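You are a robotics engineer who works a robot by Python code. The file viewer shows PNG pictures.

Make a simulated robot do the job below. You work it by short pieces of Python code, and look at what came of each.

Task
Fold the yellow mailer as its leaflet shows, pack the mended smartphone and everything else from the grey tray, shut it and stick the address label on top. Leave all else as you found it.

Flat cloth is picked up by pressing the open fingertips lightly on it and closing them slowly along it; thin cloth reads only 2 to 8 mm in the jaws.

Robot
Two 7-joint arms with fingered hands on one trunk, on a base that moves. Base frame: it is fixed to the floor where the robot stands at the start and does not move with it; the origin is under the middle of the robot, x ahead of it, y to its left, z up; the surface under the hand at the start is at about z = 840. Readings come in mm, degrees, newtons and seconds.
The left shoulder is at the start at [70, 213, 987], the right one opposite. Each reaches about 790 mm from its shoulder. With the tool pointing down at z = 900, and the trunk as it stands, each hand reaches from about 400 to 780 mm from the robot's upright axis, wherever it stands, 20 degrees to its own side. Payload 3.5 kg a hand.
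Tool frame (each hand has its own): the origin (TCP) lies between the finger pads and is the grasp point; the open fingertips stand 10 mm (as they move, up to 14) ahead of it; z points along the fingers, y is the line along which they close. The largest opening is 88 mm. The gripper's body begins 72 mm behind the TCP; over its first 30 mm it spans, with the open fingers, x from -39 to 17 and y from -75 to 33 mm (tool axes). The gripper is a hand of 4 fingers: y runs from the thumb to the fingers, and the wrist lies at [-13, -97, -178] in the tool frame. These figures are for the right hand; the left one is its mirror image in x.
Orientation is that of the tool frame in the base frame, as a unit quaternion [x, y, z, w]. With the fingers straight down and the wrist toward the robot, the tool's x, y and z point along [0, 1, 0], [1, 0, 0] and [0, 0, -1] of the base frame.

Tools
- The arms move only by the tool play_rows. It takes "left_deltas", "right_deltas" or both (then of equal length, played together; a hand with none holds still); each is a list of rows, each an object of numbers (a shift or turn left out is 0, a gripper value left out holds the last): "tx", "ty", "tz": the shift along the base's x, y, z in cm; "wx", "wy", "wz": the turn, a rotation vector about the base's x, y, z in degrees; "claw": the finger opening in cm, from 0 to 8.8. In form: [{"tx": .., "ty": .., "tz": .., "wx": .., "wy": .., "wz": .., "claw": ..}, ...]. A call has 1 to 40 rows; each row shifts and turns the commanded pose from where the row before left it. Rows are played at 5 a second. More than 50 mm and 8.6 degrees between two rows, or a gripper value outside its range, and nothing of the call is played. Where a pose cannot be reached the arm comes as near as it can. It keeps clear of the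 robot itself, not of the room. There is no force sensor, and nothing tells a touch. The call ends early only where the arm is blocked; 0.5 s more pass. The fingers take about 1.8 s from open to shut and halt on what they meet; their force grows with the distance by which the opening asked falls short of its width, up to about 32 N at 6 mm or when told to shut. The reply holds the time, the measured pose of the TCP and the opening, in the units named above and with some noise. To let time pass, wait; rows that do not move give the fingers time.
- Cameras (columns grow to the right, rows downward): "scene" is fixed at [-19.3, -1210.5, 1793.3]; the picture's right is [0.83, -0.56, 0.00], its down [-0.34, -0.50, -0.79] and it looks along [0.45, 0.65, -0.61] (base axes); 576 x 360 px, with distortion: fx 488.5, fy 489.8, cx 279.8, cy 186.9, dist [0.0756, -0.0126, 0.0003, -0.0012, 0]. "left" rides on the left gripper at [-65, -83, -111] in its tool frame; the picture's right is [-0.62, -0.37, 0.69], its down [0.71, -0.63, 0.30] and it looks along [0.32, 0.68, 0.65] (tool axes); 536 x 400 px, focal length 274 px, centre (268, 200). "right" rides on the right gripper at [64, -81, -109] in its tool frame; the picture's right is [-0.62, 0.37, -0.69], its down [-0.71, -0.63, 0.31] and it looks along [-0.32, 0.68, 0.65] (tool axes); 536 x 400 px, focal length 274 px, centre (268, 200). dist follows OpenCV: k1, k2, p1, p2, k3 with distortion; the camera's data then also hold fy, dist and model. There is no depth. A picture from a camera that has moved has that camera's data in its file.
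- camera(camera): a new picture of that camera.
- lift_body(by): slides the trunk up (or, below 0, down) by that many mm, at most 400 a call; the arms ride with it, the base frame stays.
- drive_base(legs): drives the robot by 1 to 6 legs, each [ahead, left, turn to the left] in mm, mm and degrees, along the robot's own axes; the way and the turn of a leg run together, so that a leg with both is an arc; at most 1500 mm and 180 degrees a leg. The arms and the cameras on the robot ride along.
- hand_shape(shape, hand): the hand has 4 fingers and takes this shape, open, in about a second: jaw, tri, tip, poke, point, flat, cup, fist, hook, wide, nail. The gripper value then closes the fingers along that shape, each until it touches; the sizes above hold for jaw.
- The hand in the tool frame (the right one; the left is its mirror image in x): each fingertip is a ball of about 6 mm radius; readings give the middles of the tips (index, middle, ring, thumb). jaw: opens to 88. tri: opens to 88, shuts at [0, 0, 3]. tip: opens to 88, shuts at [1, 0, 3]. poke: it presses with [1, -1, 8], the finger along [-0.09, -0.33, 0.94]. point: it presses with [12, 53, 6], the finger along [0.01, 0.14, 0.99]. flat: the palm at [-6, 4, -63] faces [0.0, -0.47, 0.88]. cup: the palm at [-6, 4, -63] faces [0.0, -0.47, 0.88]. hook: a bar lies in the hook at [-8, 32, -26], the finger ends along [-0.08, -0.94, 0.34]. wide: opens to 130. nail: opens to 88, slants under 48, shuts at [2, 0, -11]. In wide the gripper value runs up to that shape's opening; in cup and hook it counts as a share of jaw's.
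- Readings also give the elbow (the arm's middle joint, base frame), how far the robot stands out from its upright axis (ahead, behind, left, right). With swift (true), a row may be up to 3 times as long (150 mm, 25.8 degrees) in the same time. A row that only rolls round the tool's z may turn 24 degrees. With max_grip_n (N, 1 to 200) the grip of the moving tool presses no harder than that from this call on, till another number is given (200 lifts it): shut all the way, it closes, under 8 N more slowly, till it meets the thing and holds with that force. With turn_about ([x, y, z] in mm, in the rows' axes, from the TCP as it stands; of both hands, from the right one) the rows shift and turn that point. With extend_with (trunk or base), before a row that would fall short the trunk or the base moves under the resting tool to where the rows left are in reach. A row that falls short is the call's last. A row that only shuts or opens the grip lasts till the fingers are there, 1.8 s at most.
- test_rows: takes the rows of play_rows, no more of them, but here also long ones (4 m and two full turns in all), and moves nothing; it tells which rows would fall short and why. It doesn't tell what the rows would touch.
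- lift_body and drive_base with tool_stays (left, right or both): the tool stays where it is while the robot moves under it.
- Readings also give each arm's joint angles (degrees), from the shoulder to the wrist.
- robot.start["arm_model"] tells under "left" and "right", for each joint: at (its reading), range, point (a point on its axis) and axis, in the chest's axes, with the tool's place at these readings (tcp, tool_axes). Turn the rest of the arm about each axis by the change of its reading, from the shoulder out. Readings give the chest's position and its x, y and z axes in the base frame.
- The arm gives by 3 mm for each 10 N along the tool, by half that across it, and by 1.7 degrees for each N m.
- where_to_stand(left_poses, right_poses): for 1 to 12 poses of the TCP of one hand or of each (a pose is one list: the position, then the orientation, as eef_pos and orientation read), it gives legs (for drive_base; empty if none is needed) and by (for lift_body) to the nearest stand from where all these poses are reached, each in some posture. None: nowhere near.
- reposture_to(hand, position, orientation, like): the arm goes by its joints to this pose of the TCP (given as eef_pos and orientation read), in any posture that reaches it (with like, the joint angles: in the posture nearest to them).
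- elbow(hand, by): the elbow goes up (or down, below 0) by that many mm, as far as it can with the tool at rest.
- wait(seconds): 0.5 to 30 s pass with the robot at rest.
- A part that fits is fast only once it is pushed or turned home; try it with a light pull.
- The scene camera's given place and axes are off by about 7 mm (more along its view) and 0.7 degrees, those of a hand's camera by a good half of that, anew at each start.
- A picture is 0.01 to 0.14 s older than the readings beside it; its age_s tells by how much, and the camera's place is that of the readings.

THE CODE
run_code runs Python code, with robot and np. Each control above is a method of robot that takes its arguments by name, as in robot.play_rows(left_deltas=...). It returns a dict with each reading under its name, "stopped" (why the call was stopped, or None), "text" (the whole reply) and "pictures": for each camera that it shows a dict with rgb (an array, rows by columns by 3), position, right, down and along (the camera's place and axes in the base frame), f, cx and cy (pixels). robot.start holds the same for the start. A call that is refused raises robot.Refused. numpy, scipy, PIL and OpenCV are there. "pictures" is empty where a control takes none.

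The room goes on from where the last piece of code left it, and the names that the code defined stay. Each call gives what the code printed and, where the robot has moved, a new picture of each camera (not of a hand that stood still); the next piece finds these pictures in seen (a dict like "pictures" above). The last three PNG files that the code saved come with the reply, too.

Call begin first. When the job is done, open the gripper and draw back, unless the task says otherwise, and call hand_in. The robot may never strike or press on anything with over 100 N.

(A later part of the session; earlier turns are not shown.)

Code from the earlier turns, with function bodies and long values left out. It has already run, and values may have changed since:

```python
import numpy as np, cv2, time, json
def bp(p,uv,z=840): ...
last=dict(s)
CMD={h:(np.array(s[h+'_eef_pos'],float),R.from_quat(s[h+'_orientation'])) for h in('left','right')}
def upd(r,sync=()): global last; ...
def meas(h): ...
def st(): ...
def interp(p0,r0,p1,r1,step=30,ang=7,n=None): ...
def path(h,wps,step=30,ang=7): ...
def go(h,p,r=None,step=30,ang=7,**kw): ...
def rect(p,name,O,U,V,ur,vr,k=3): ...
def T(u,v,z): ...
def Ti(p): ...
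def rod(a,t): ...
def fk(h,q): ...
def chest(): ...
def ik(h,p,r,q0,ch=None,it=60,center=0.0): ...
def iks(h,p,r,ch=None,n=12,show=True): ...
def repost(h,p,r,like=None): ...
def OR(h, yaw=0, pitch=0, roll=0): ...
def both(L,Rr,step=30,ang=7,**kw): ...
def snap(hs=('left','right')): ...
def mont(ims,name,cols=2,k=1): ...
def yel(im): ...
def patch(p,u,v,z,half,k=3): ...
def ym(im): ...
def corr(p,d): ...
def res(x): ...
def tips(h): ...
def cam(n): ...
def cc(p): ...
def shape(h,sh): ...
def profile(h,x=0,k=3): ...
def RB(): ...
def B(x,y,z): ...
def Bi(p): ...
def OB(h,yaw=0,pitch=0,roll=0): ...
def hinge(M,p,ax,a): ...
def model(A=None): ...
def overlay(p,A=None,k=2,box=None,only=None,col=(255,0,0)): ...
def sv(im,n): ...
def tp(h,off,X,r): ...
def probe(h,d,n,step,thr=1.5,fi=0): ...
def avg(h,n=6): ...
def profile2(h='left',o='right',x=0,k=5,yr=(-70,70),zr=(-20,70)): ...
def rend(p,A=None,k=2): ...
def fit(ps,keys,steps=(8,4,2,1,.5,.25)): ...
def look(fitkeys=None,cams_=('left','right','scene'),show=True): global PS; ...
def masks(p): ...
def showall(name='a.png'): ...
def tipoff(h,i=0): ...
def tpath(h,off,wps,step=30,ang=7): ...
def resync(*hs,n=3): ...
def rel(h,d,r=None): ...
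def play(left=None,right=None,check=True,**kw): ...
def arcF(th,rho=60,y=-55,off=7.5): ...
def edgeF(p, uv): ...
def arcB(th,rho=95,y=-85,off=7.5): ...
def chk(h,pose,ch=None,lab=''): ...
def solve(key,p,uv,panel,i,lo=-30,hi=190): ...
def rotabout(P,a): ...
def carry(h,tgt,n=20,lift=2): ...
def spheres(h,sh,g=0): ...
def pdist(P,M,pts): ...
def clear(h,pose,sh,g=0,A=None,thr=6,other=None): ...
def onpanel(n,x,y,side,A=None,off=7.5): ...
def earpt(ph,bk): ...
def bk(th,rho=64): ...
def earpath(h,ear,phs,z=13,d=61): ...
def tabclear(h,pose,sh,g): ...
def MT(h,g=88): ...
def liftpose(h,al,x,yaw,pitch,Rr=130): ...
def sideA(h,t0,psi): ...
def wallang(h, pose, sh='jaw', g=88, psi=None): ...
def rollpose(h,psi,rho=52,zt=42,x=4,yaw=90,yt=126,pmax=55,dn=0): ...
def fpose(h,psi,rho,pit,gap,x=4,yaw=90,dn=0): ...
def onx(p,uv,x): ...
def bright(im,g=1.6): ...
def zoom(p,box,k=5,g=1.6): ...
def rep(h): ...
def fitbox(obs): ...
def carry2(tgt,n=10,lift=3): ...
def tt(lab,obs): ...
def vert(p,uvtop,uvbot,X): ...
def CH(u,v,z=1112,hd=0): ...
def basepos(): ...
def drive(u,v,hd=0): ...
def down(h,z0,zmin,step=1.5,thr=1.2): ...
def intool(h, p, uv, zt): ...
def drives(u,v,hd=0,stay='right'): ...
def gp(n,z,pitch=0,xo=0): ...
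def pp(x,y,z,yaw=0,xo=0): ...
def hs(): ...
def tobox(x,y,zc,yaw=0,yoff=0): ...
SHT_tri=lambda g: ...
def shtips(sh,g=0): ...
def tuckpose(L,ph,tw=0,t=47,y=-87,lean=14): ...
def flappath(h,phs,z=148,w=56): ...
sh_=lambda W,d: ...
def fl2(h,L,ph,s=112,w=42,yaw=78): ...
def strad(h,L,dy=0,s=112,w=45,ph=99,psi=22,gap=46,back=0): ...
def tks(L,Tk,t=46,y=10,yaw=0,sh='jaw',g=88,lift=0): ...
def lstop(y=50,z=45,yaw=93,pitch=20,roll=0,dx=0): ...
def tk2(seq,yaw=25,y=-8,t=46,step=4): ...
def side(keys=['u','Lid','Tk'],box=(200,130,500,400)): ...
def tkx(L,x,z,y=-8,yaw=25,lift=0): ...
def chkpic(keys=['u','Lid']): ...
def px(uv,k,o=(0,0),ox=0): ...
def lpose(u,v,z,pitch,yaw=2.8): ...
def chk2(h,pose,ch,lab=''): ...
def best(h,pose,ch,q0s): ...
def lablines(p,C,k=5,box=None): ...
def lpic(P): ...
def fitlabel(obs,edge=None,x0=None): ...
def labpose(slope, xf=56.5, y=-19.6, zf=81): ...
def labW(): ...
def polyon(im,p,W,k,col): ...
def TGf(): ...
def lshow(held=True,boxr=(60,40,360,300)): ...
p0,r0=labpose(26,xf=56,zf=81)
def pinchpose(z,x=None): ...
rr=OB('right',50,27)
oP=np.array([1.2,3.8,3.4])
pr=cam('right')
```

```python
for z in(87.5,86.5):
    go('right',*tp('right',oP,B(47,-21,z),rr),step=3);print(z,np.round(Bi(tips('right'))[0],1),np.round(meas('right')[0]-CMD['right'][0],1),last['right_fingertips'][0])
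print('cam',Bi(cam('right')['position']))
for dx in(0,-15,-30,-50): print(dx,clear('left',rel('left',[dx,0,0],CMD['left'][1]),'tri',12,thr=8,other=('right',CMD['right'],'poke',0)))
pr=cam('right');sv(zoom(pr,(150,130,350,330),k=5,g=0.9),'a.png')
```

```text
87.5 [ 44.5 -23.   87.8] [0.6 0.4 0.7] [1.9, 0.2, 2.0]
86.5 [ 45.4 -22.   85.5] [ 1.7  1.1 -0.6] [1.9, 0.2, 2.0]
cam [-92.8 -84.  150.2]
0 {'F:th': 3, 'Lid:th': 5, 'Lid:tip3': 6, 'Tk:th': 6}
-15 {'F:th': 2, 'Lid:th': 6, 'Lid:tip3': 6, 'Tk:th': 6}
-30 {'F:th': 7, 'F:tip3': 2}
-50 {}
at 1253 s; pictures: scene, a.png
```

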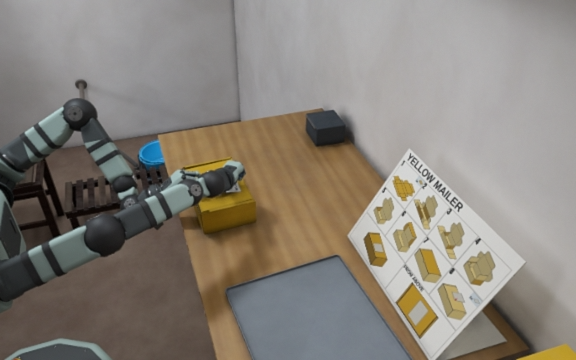

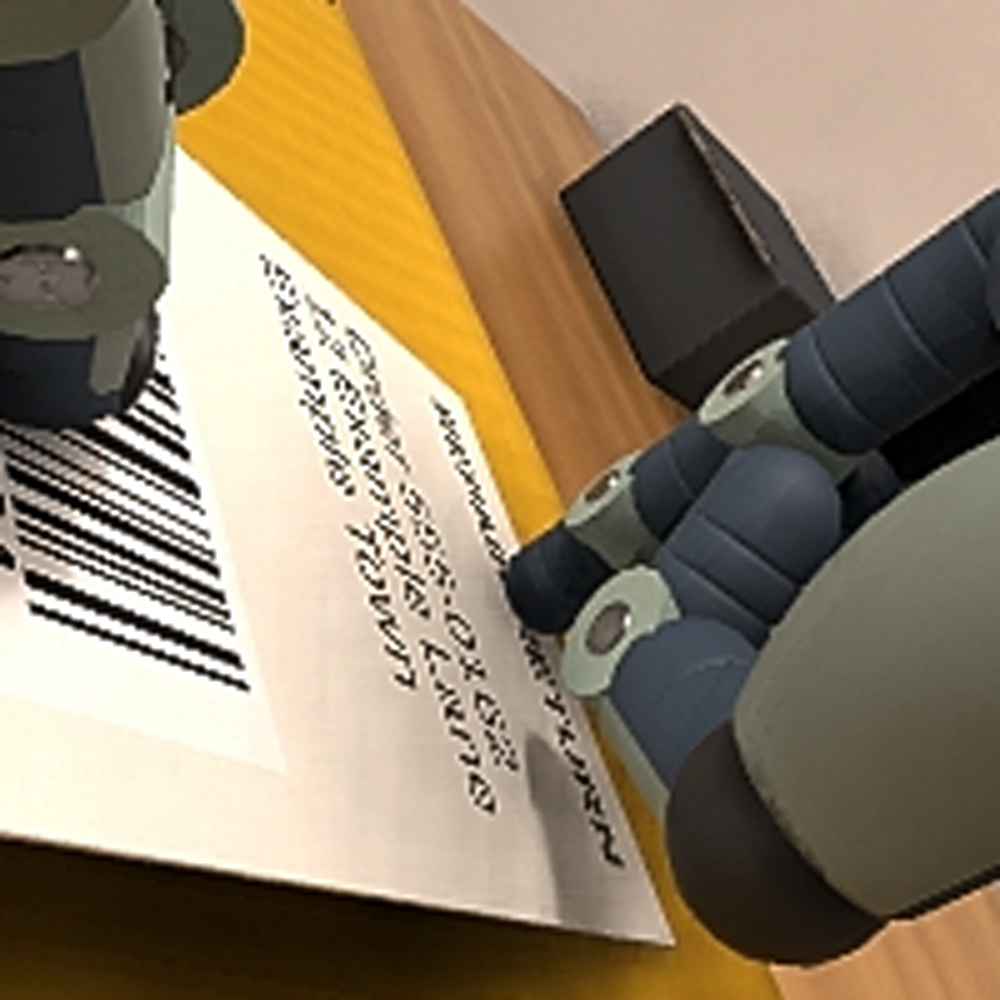

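```python
play(left=[(CMD['left'][0]+[0,0,1],CMD['left'][1],12)]+[(CMD['left'][0]+[0,0,1],CMD['left'][1])]*3)
print(np.round(Bi(tips('left')),1),last['left_finger_gap'])
go('left',*rel('left',[-8,0,0.5]),step=2)
pr=cam('right');im1=cv2.resize(pr['rgb'],None,fx=1.8,fy=1.8)
go('left',*rel('left',[-16,0,1.5]),step=2)
pr=cam('right');im2=polyon(cv2.resize(pr['rgb'],None,fx=1.8,fy=1.8),pr,TGf(),1.8,(0,0,255));sv(np.hstack([im1,im2]),'a.png');print(np.round(Bi(tips('left')),1))
```

```text
[[-39.2 -29.1 108. ]
 [-38.1 -13.5 107.4]
 [-93.3   1.4 108.3]
 [-47.7 -21.5  86.1]] 11.7
[[ -60.2  -29.2  111.4]
 [ -61.8  -13.5  112. ]
 [-115.3    1.1  112.2]
 [ -71.1  -20.8   89. ]]
at 1258 s; pictures: scene, left, a.png
```

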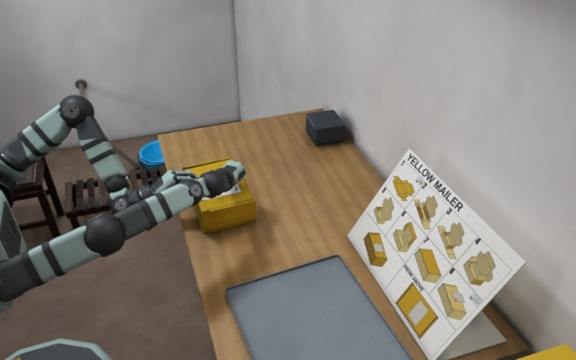

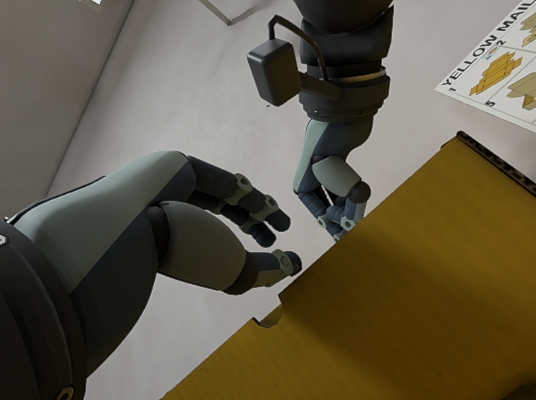

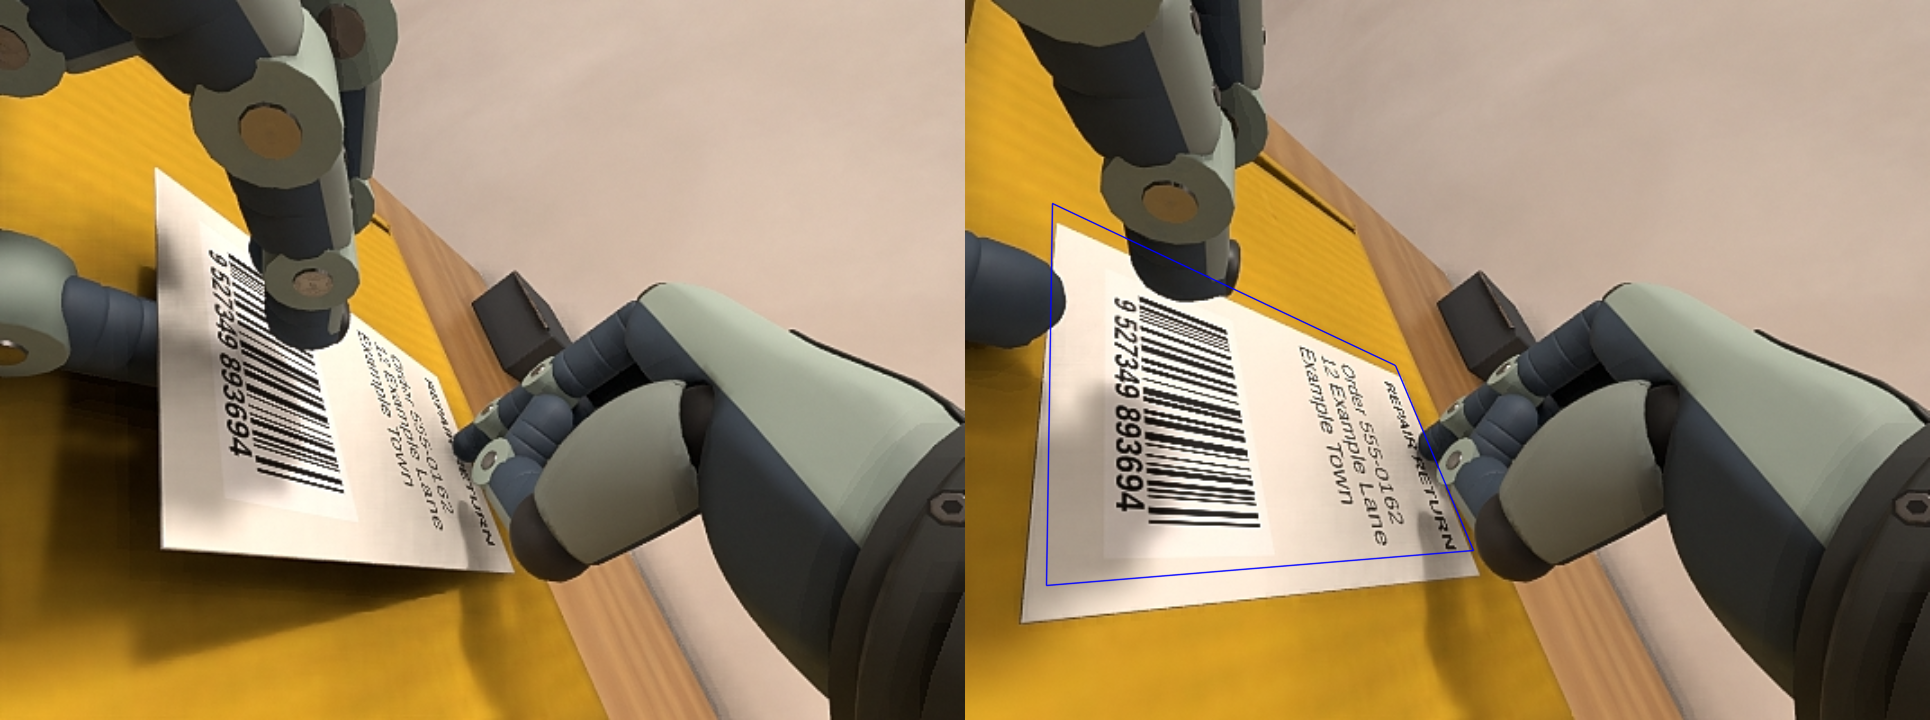

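```python
go('left',*rel('left',[-22,10,8]),step=6)
play(left=path('left',[(B(-80,90,150),OB('left',15,55)),(B(-20,230,170),OB('left',60,30))],step=20,ang=6))
go('right',CMD['right'][0]+[0,0,14],step=4)
look(show=False)
ims=[polyon(cv2.resize(PS[n]['rgb'],None,fx=1.8,fy=1.8,interpolation=cv2.INTER_CUBIC),PS[n],TGf(),1.8,(0,0,255)) for n in('left','right')];sv(np.hstack(ims),'a.png')
```

```text
at 1265 s; pictures: scene, right, left, a.png
```

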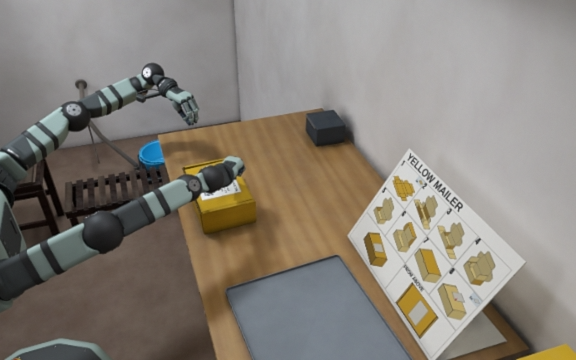

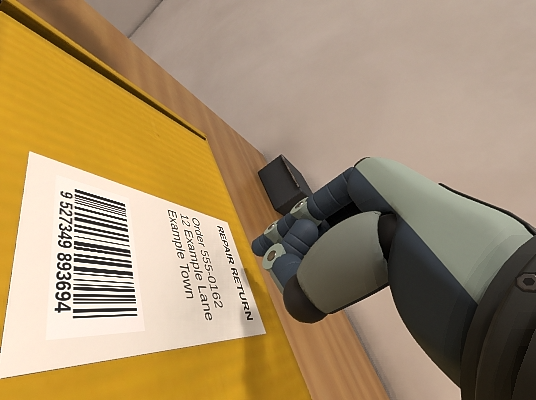

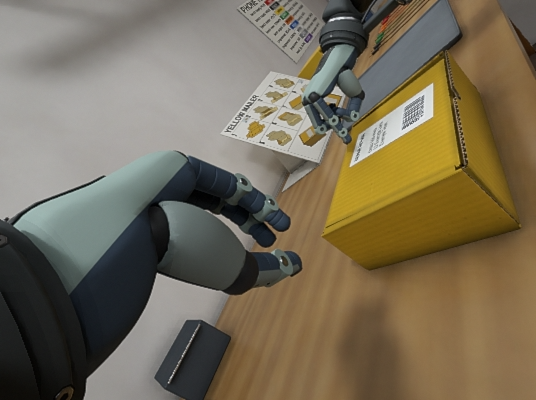

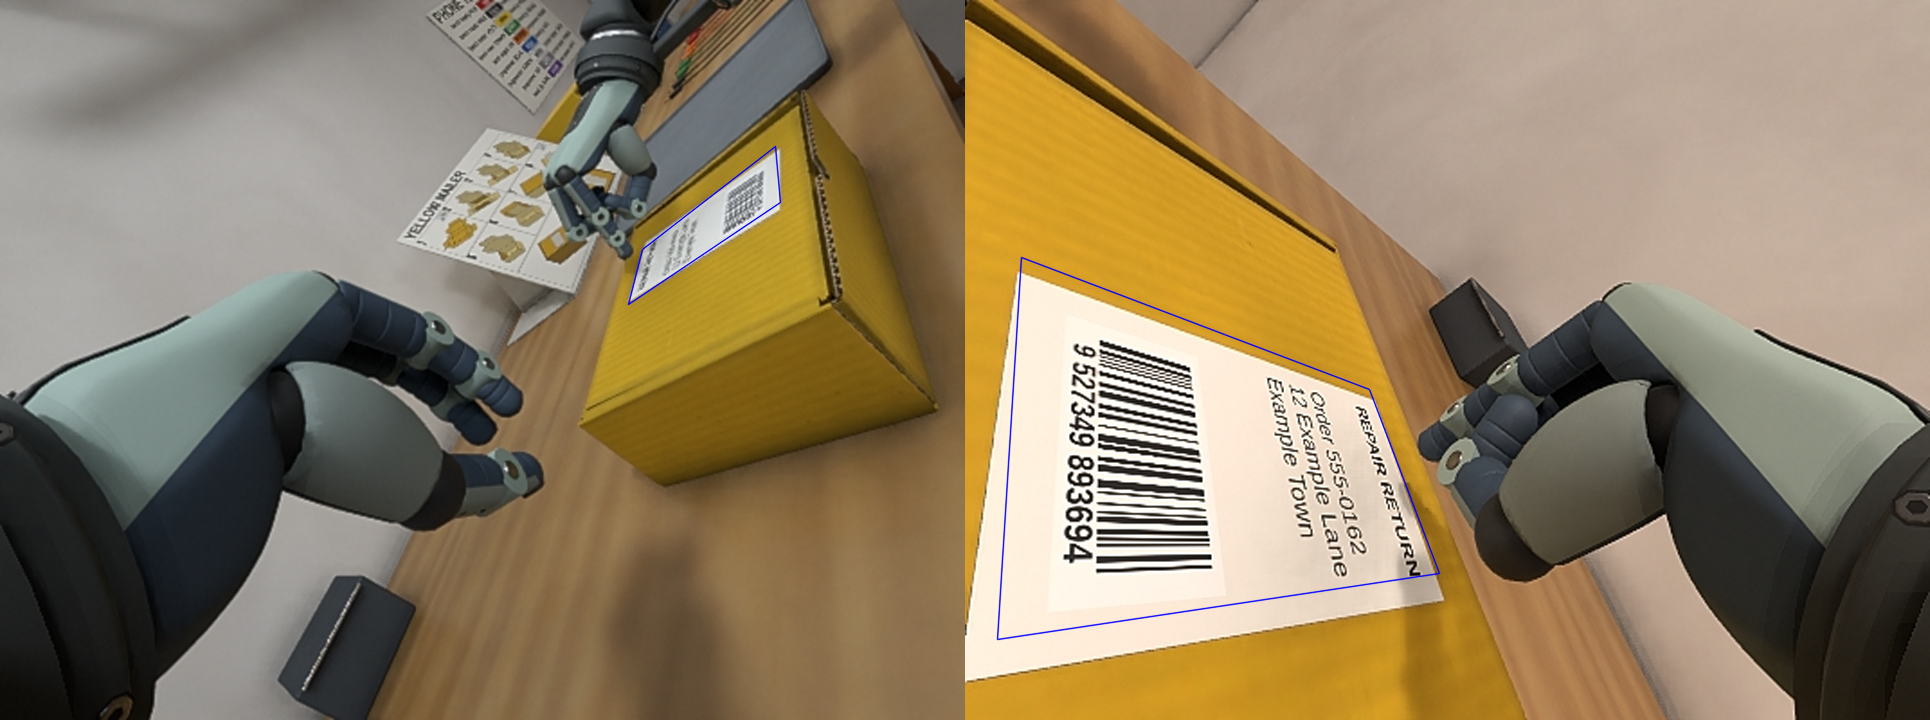

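```python
rr=OB('right',45,22);oP=np.array([1.9,0.2,2.0])
go('right',*tp('right',oP,B(0,-21,98),rr),step=15)
for z in(88,86,84,82,80,78.5):
    go('right',*tp('right',oP,B(0,-21,z),rr),step=3);upd(robot.wait(seconds=0.5));print(z,np.round(Bi(tips('right'))[0],1),np.round(meas('right')[0]-CMD['right'][0],1),last['right_fingertips'][0])
pl=cam('left');sv(zoom(pl,(300,30,536,280),k=4,g=1.3),'a.png')
```

```text
88 [  0.7 -19.1  88.2] [0.4 1.2 0.5] [2.0, 0.9, 2.6]
86 [  1.5 -18.5  86.7] [1.3 1.6 1. ] [2.0, 0.9, 2.6]
84 [  2.1 -19.8  83.5] [ 1.6  0.2 -0.2] [2.0, 0.9, 2.6]
82 [  1.5 -19.2  81.4] [ 1.2  0.9 -0.3] [2.0, 0.9, 2.6]
80 [  1.4 -19.3  81.2] [1.  0.8 1.5] [2.0, 0.9, 2.6]
78.5 [  0.8 -19.9  82.3] [0.3 0.4 4.1] [2.0, 0.9, 2.6]
at 1274 s; pictures: scene, right, a.png
```

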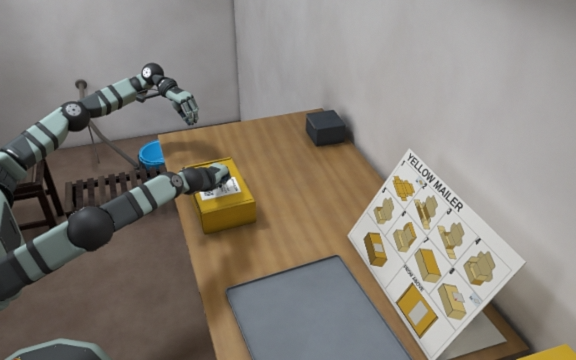

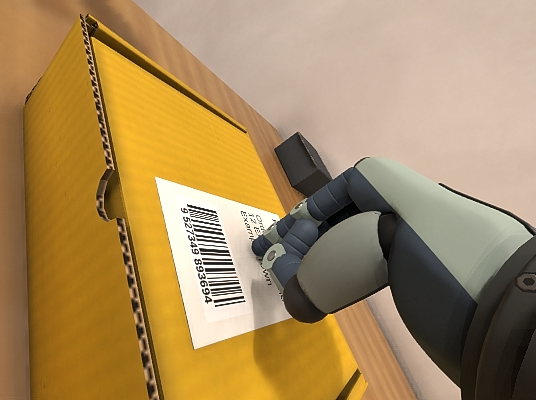

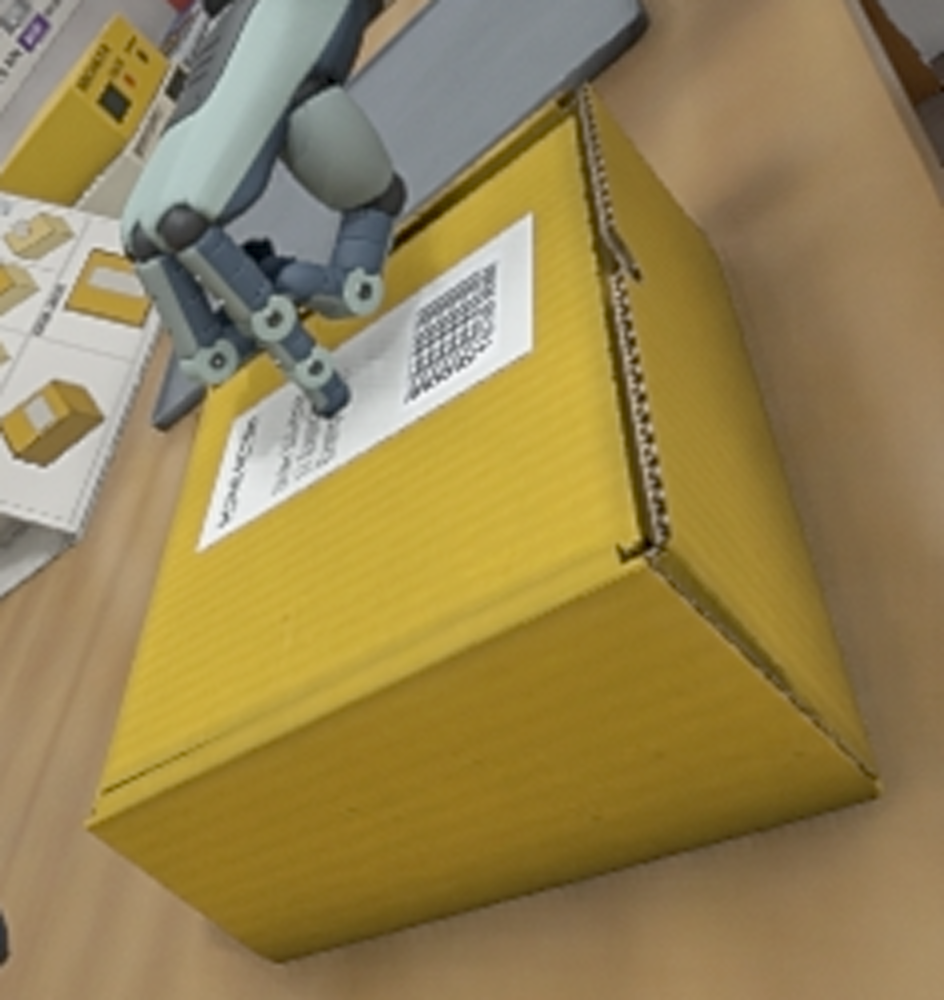

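```python
def presspt(x,y,d=3.0):
    zc=82+0.035*x;X=Bi(CMD['right'][0]+CMD['right'][1].apply(oP))
    play(right=path('right',[tp('right',oP,B(X[0],X[1],96),rr),tp('right',oP,B(x,y,96),rr)],step=15))
    play(right=path('right',[tp('right',oP,B(x,y,zc+3),rr)],step=6)+interp(*tp('right',oP,B(x,y,zc+3),rr),*tp('right',oP,B(x,y,zc-d),rr),1.5,5))
    upd(robot.wait(seconds=1.0));print(x,y,np.round(Bi(tips('right'))[0],1),np.round(meas('right')[0]-CMD['right'][0],1))
for x,y in((42,-46),(42,-21),(42,3),(0,3),(-46,3),(-46,-21),(-46,-46),(0,-46)): presspt(x,y)
go('right',CMD['right'][0]+[0,0,18],step=5)
look(show=False);PC=dict(PS)
sv(np.hstack([zoom(PS['left'],(300,30,536,280),k=4,g=1.3),zoom(PS['right'],(50,150,300,400),k=4,g=1.0)]),'a.png')
```

```text
42 -46 [ 44.  -43.7  83.8] [1.2 1.2 4.3]
42 -21 [ 44.5 -19.8  82.4] [0.8 1.  2.2]
42 3 [43.4  3.2 84.3] [ 0.7 -1.2  4.4]
0 3 [-0.8  1.3 82.3] [-0.2 -0.   3.2]
-46 3 [-45.1   6.1  80.6] [0.4 1.5 3.7]
-46 -21 [-44.4 -19.7  82.3] [1.5 0.3 3.3]
-46 -46 [-44.3 -45.5  82.3] [2.2 0.5 5.4]
0 -46 [  1.2 -46.   82.5] [ 0.7 -0.7  3.3]
at 1308 s; pictures: scene, right, a.png
```

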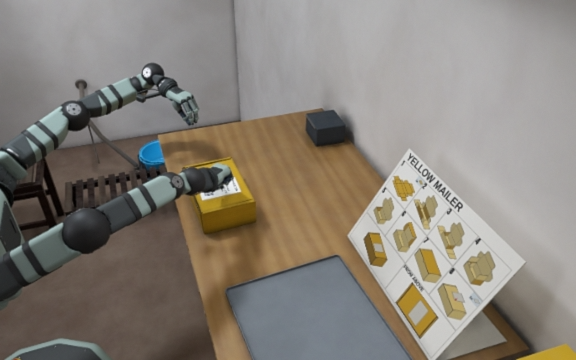

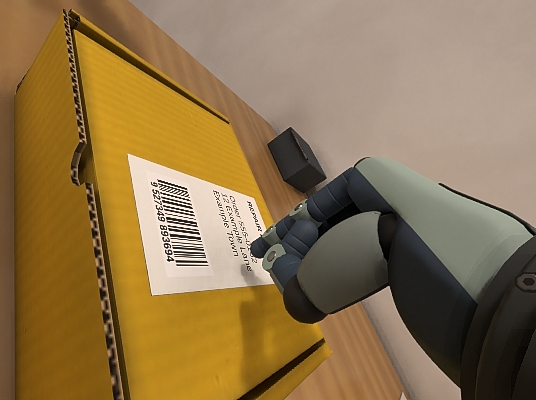

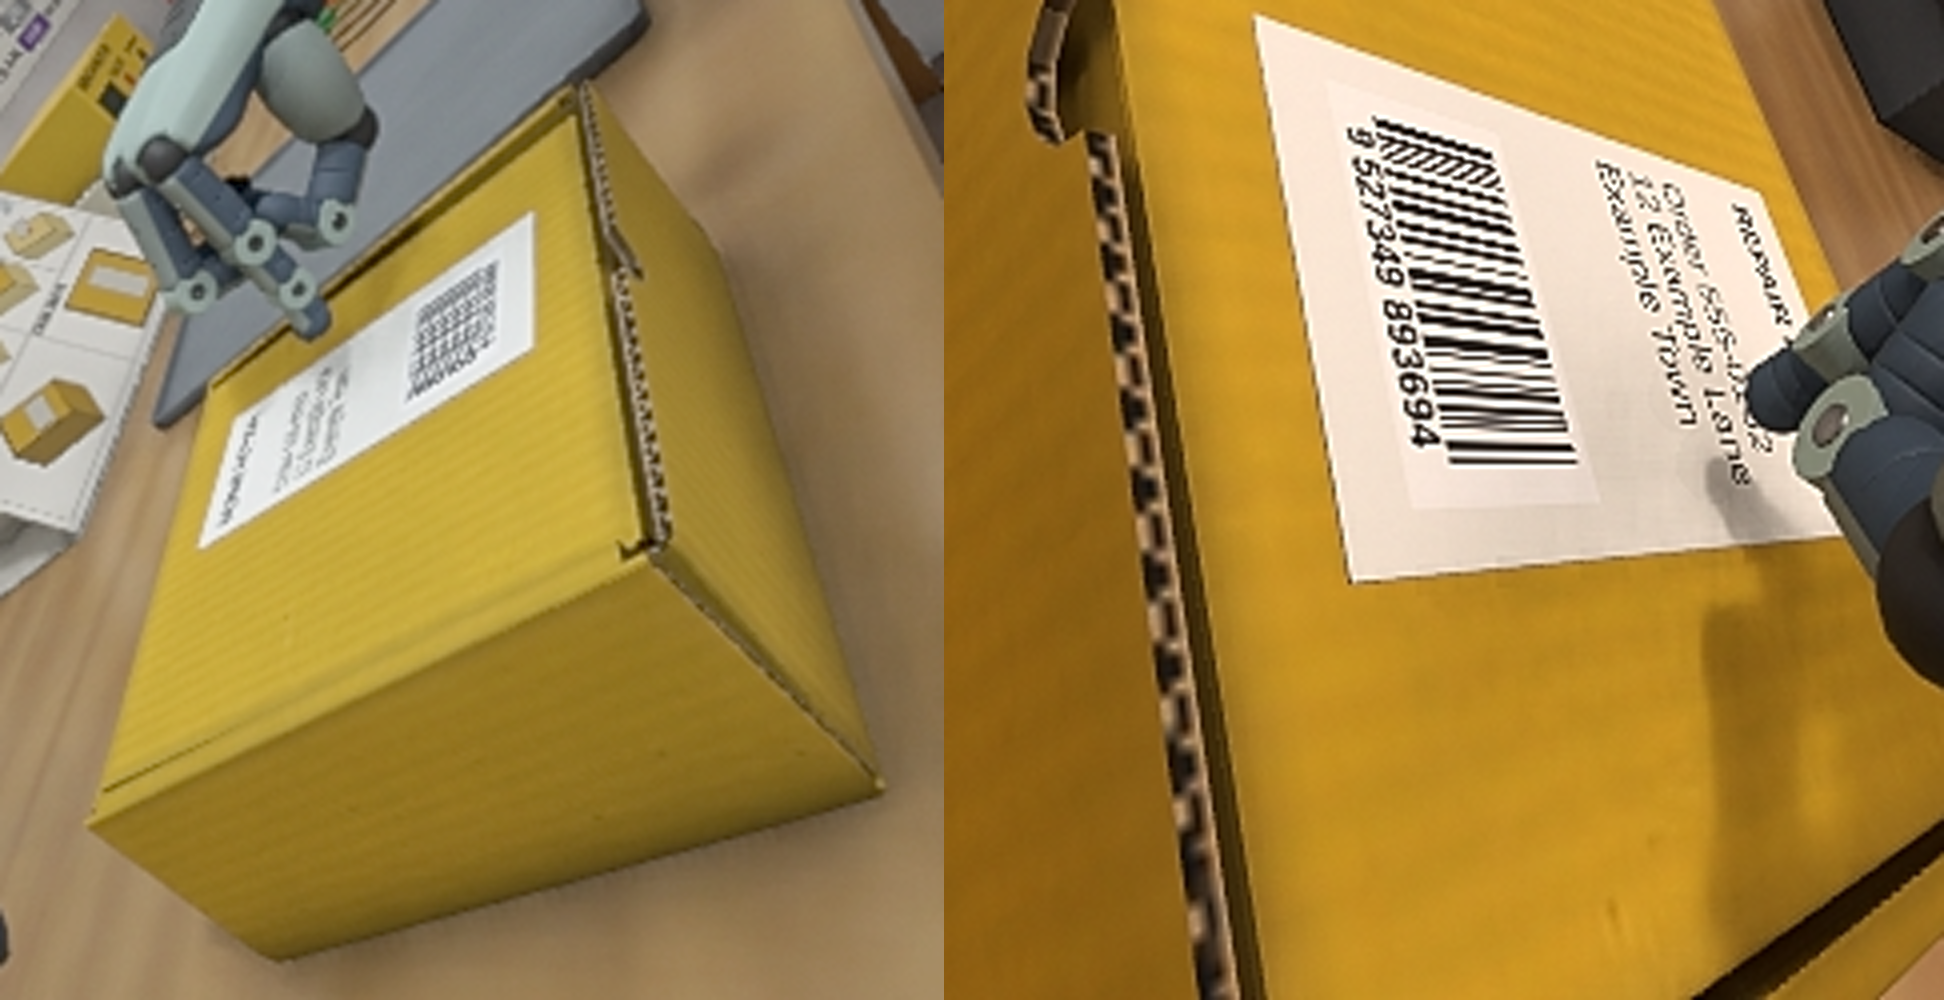

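```python
play(right=path('right',[tp('right',oP,B(-25,-21,96),rr)],step=15))
play(right=path('right',[tp('right',oP,B(-25,-21,84),rr),tp('right',oP,B(-25,-21,80.8),rr)],step=2))
print(np.round(meas('right')[0]-CMD['right'][0],1))
play(right=path('right',[tp('right',oP,B(0,-21,81.3),rr)],step=2));print(np.round(Bi(tips('right'))[0],1),np.round(meas('right')[0]-CMD['right'][0],1))
go('right',CMD['right'][0]+[0,0,40],step=6)
go('right',*rel('right',[0,-60,0]),step=20)
look(show=False);PD=dict(PS)
a1=zoom(PC['left'],(300,30,536,280),k=4,g=1.3);a2=zoom(PD['left'],(300,30,536,280),k=4,g=1.3)
sv(np.hstack([a2,np.dstack([a1[...,2],a2[...,2],a2[...,2]])]),'a.png')
```

```text
[ 1.4 -0.6  2.9]
[  4.2 -19.1  84.2] [ 2.6 -0.5  2.4]
at 1317 s; pictures: scene, right, a.png
```

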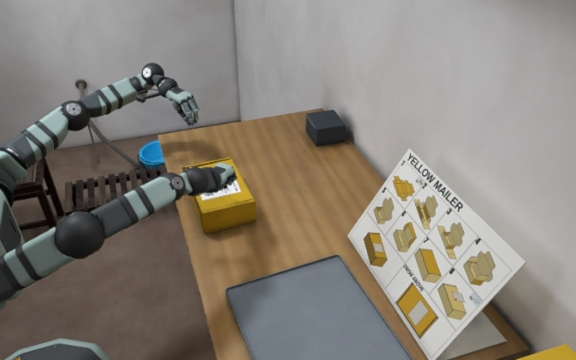

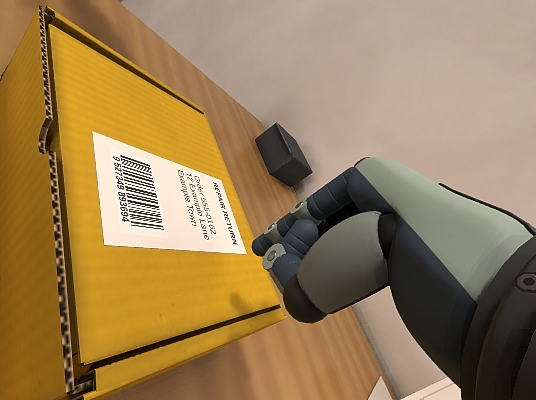

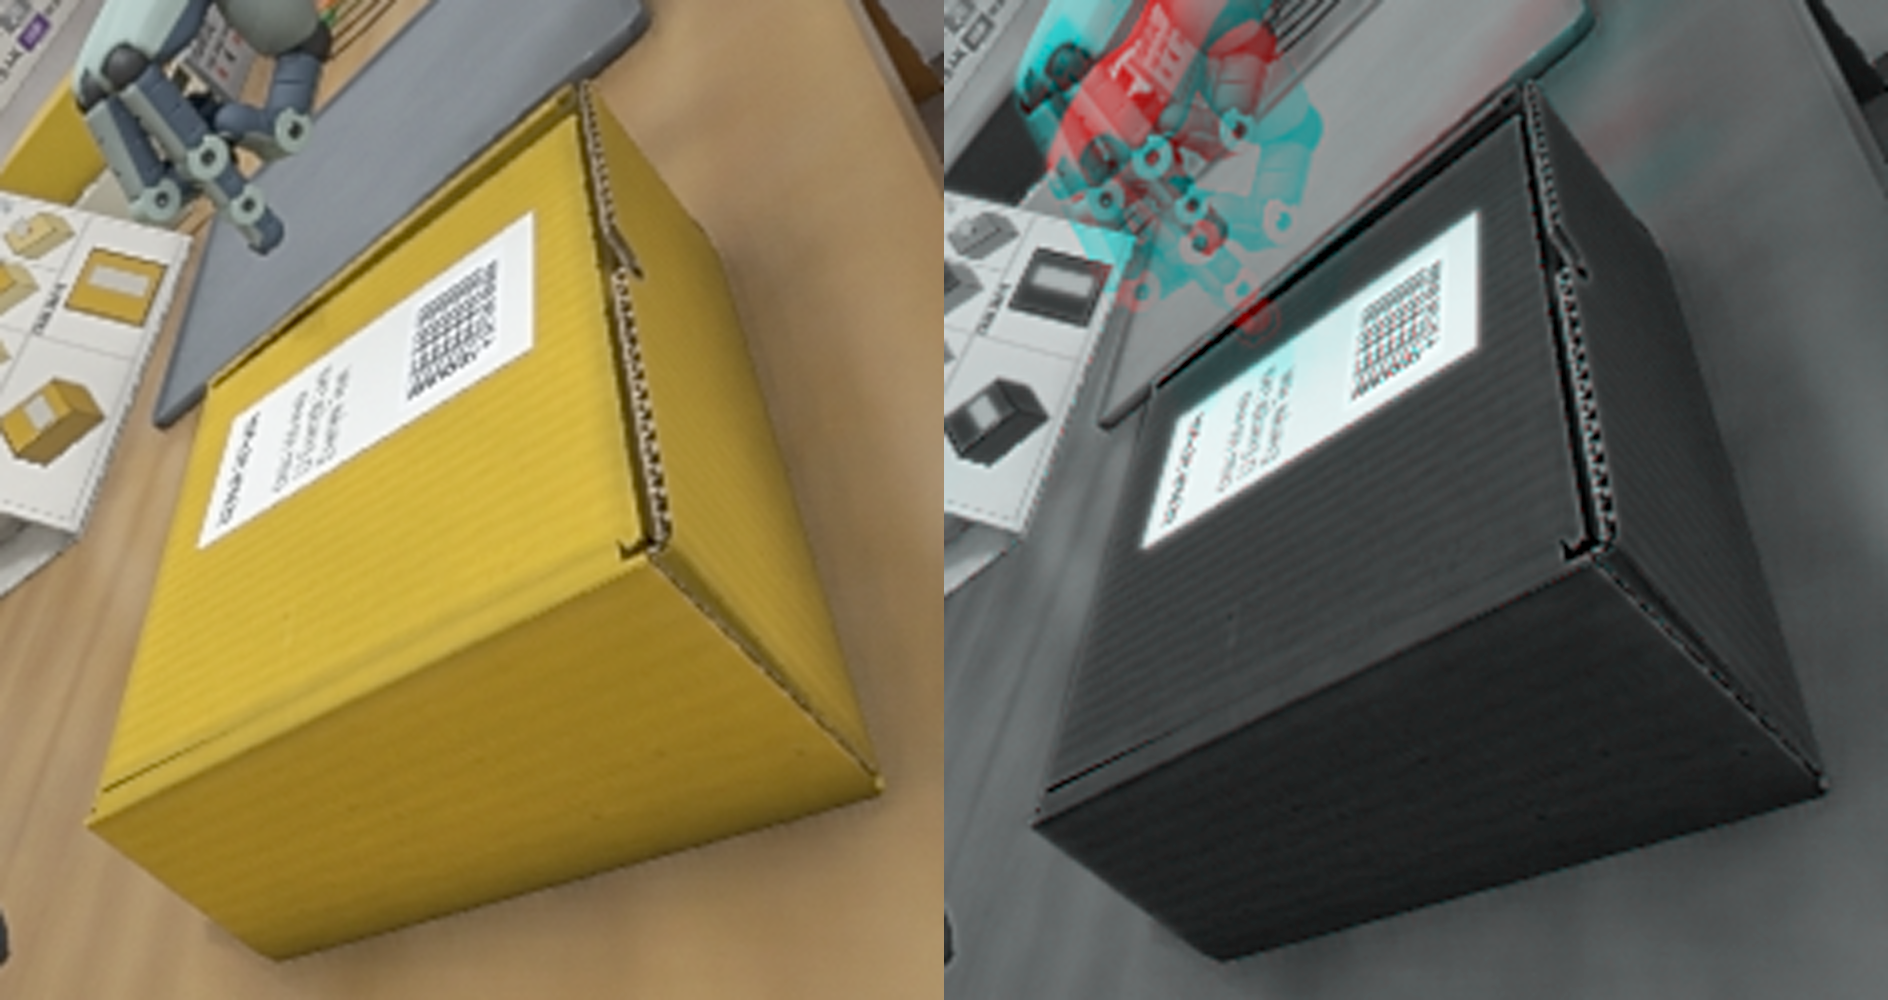

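```python
play(right=path('right',[tp('right',oP,T(430,-300,1040),OR('right',30,22))],step=30))
shape('right','jaw')
l0=cam('left')
upd(robot.wait(seconds=30))
l1=cam('left');sc=cam('scene')
a1=zoom(l0,(300,30,536,280),k=4,g=1.3);a2=zoom(l1,(300,30,536,280),k=4,g=1.3)
sv(np.hstack([a2,np.dstack([bright(a1,1.3)[...,1],bright(a2,1.3)[...,1],bright(a2,1.3)[...,1]])]),'a.png')
s0=robot.start['pictures']['scene']['rgb']
g=lambda im:cv2.resize(im,None,fx=1.7,fy=1.7,interpolation=cv2.INTER_CUBIC)
sv(np.vstack([np.hstack([g(s0),g(sc['rgb'])]),np.hstack([np.dstack([g(s0)[...,1],g(sc['rgb'])[...,1],g(sc['rgb'])[...,1]]),g(np.zeros_like(s0))])]),'b.png')
```

```text
right jaw [[5.0, 48.5, 3.5], [-9.0, 44.9, 4.0], [-22.9, 42.7, 2.6], [1.2, -48.5, 2.7]] 80.6
at 1350 s; pictures: scene, right, a.png, b.png
```

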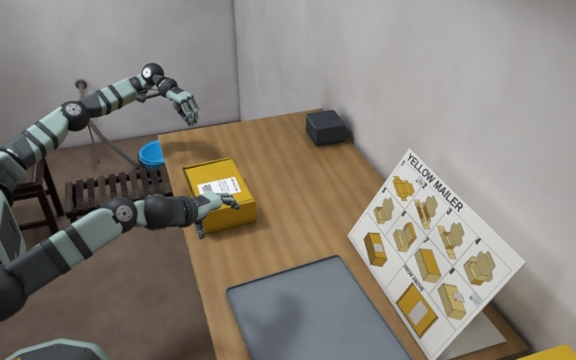

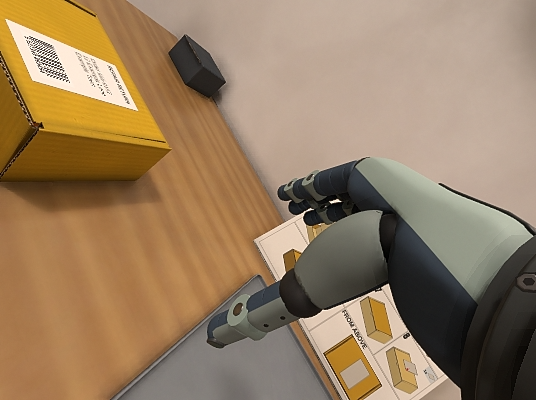

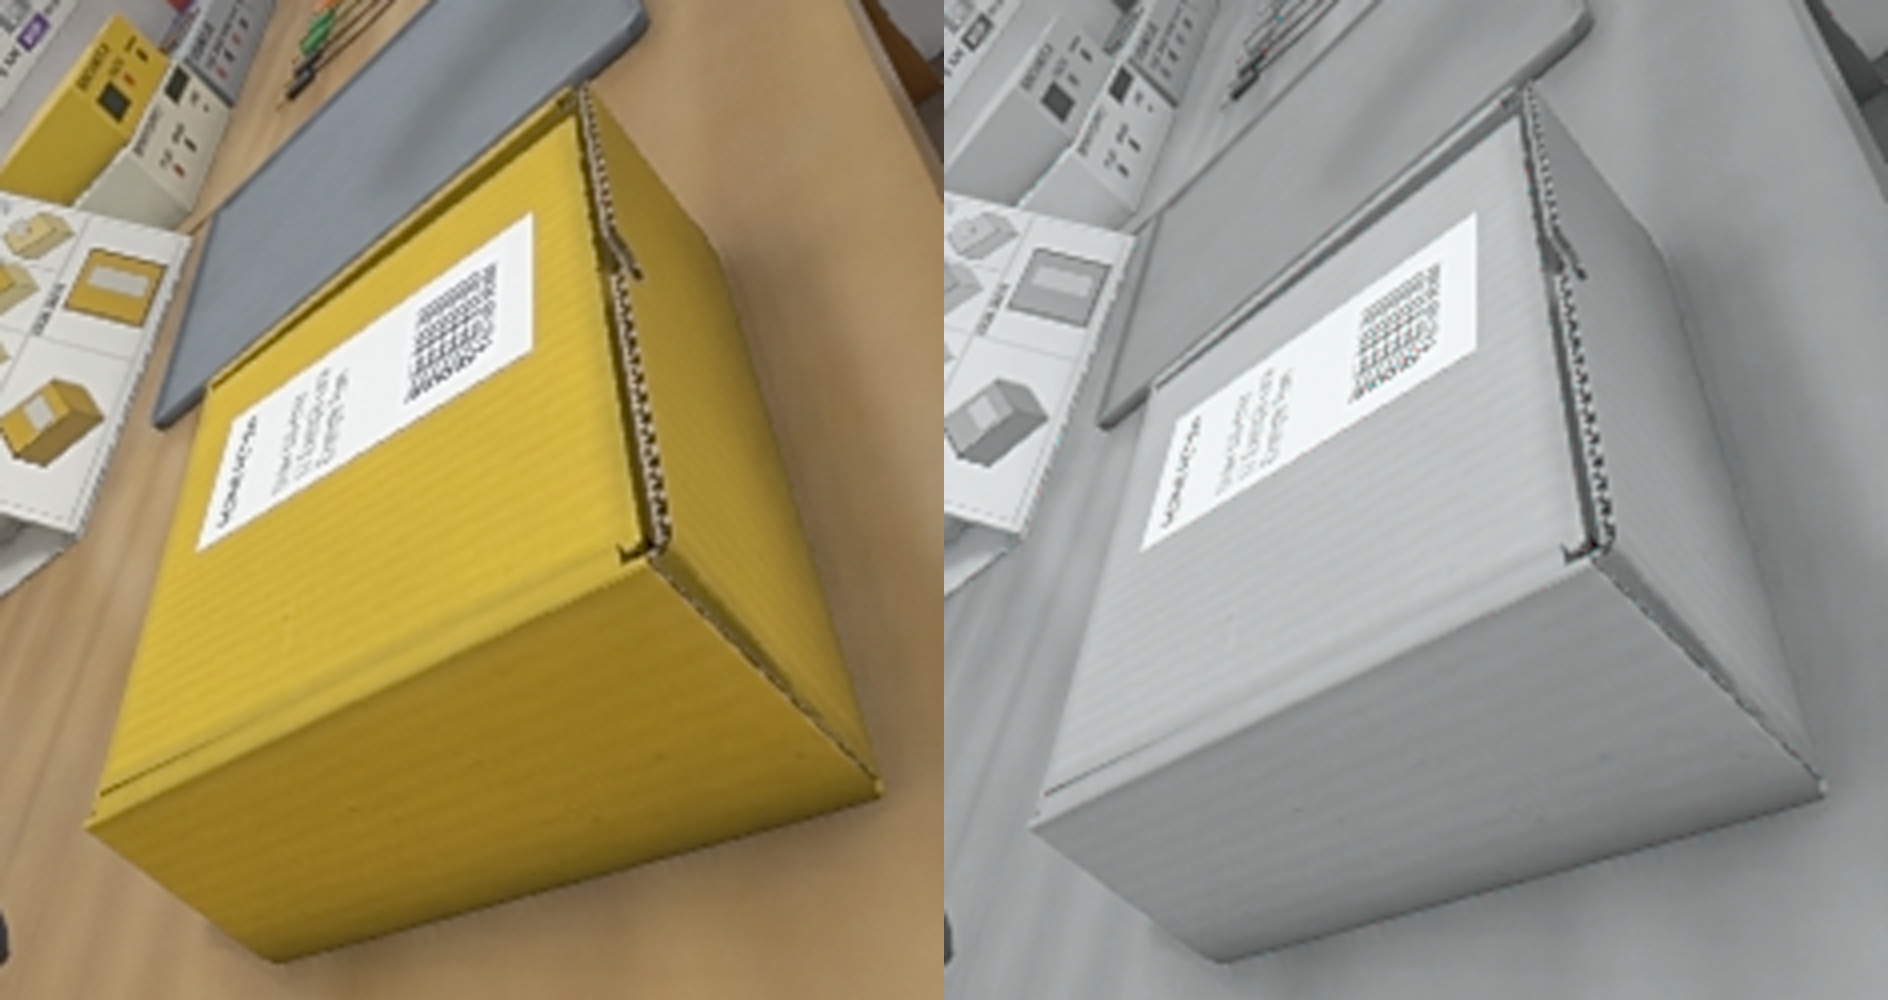

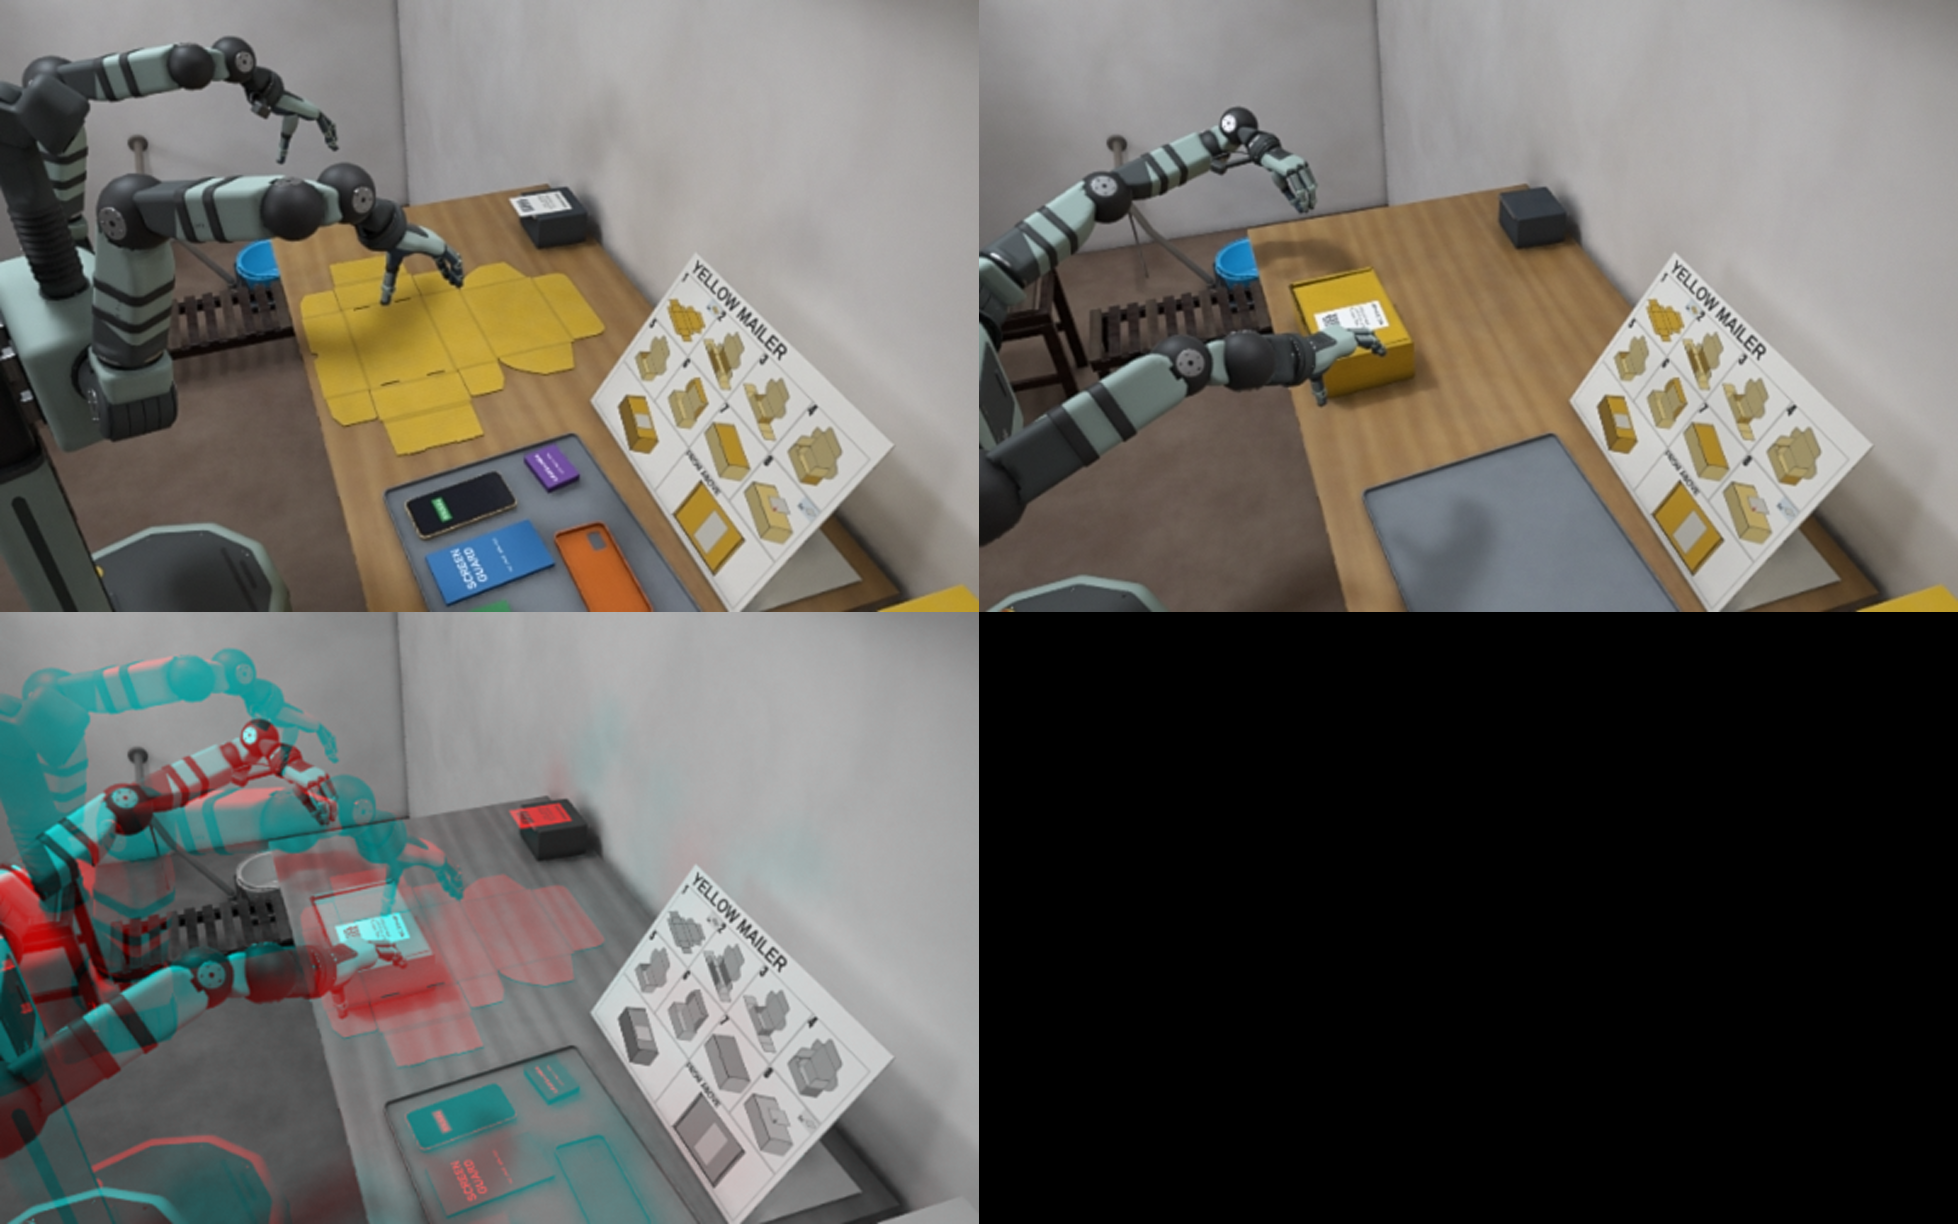

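```python
oz=(300,30)
Hh=cv2.getPerspectiveTransform(np.float32([(88,826),(650,562),(580,86),(208,378)]),np.float32([(77.5,119.5),(-77.5,119.5),(-77.5,-119.5),(77.5,-119.5)]))
print('label corners (rim plane)',cv2.perspectiveTransform(np.float32([[(196,550),(532,350),(532,213),(235,415)]]),Hh)[0].round())
print('label corners (lid plane)',[np.round(Bi(bp(l1,px(uv,4,oz),840.5+z))[:2]).tolist() for uv,z in(((196,550),80),((532,350),77),((532,213),77),((235,415),80))])
shape('left','jaw')
both([(T(380,250,1060),OR('left',25,25))],[(T(370,-380,1060),OR('right',10,22))],step=30)
st()
```

```text
label corners (rim plane) [[ 59.   9.]
 [-57.  18.]
 [-60. -57.]
 [ 55. -68.]]
label corners (lid plane) [[57.0, 10.0], [-58.0, 18.0], [-61.0, -59.0], [54.0, -70.0]]
left jaw [[-4.5, 48.8, 1.6], [8.9, 49.1, 4.3], [22.8, 41.1, 2.1], [0.3, -49.5, 2.2]] 80.9
left [ 432.6  140.7 1059.8] err [ 0.8 -2.4 -0.2] 0.2 gap 87.9 jaw q [157.7, 8.4, -47.7, 86.4, -69.3, -11.9, -13.9] elb [78.3, 174.0, 1239.8]
right [ 261.7 -462.4 1060. ] err [2.7 0.4 0. ] 0.3 gap 83.4 jaw q [159.2, 57.6, 53.5, 103.4, 55.9, -5.5, -51.0] elb [-155.8, -516.0, 1139.0]
t 1354.1 base [-184.9, -41.4, -15.1] chest [-183.0, -43.9, 979.6]
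at 1354 s; pictures: scene, right, left
```

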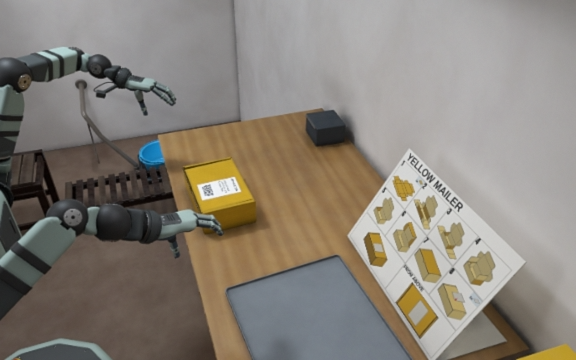

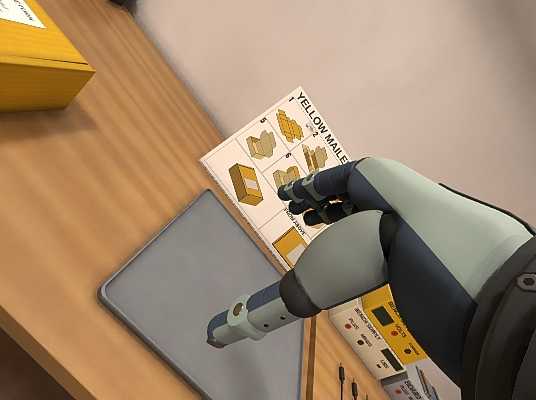

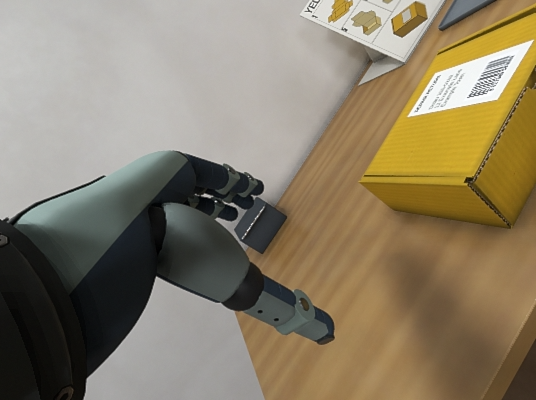

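Request:
hand_in()

```text
Handed in.
```

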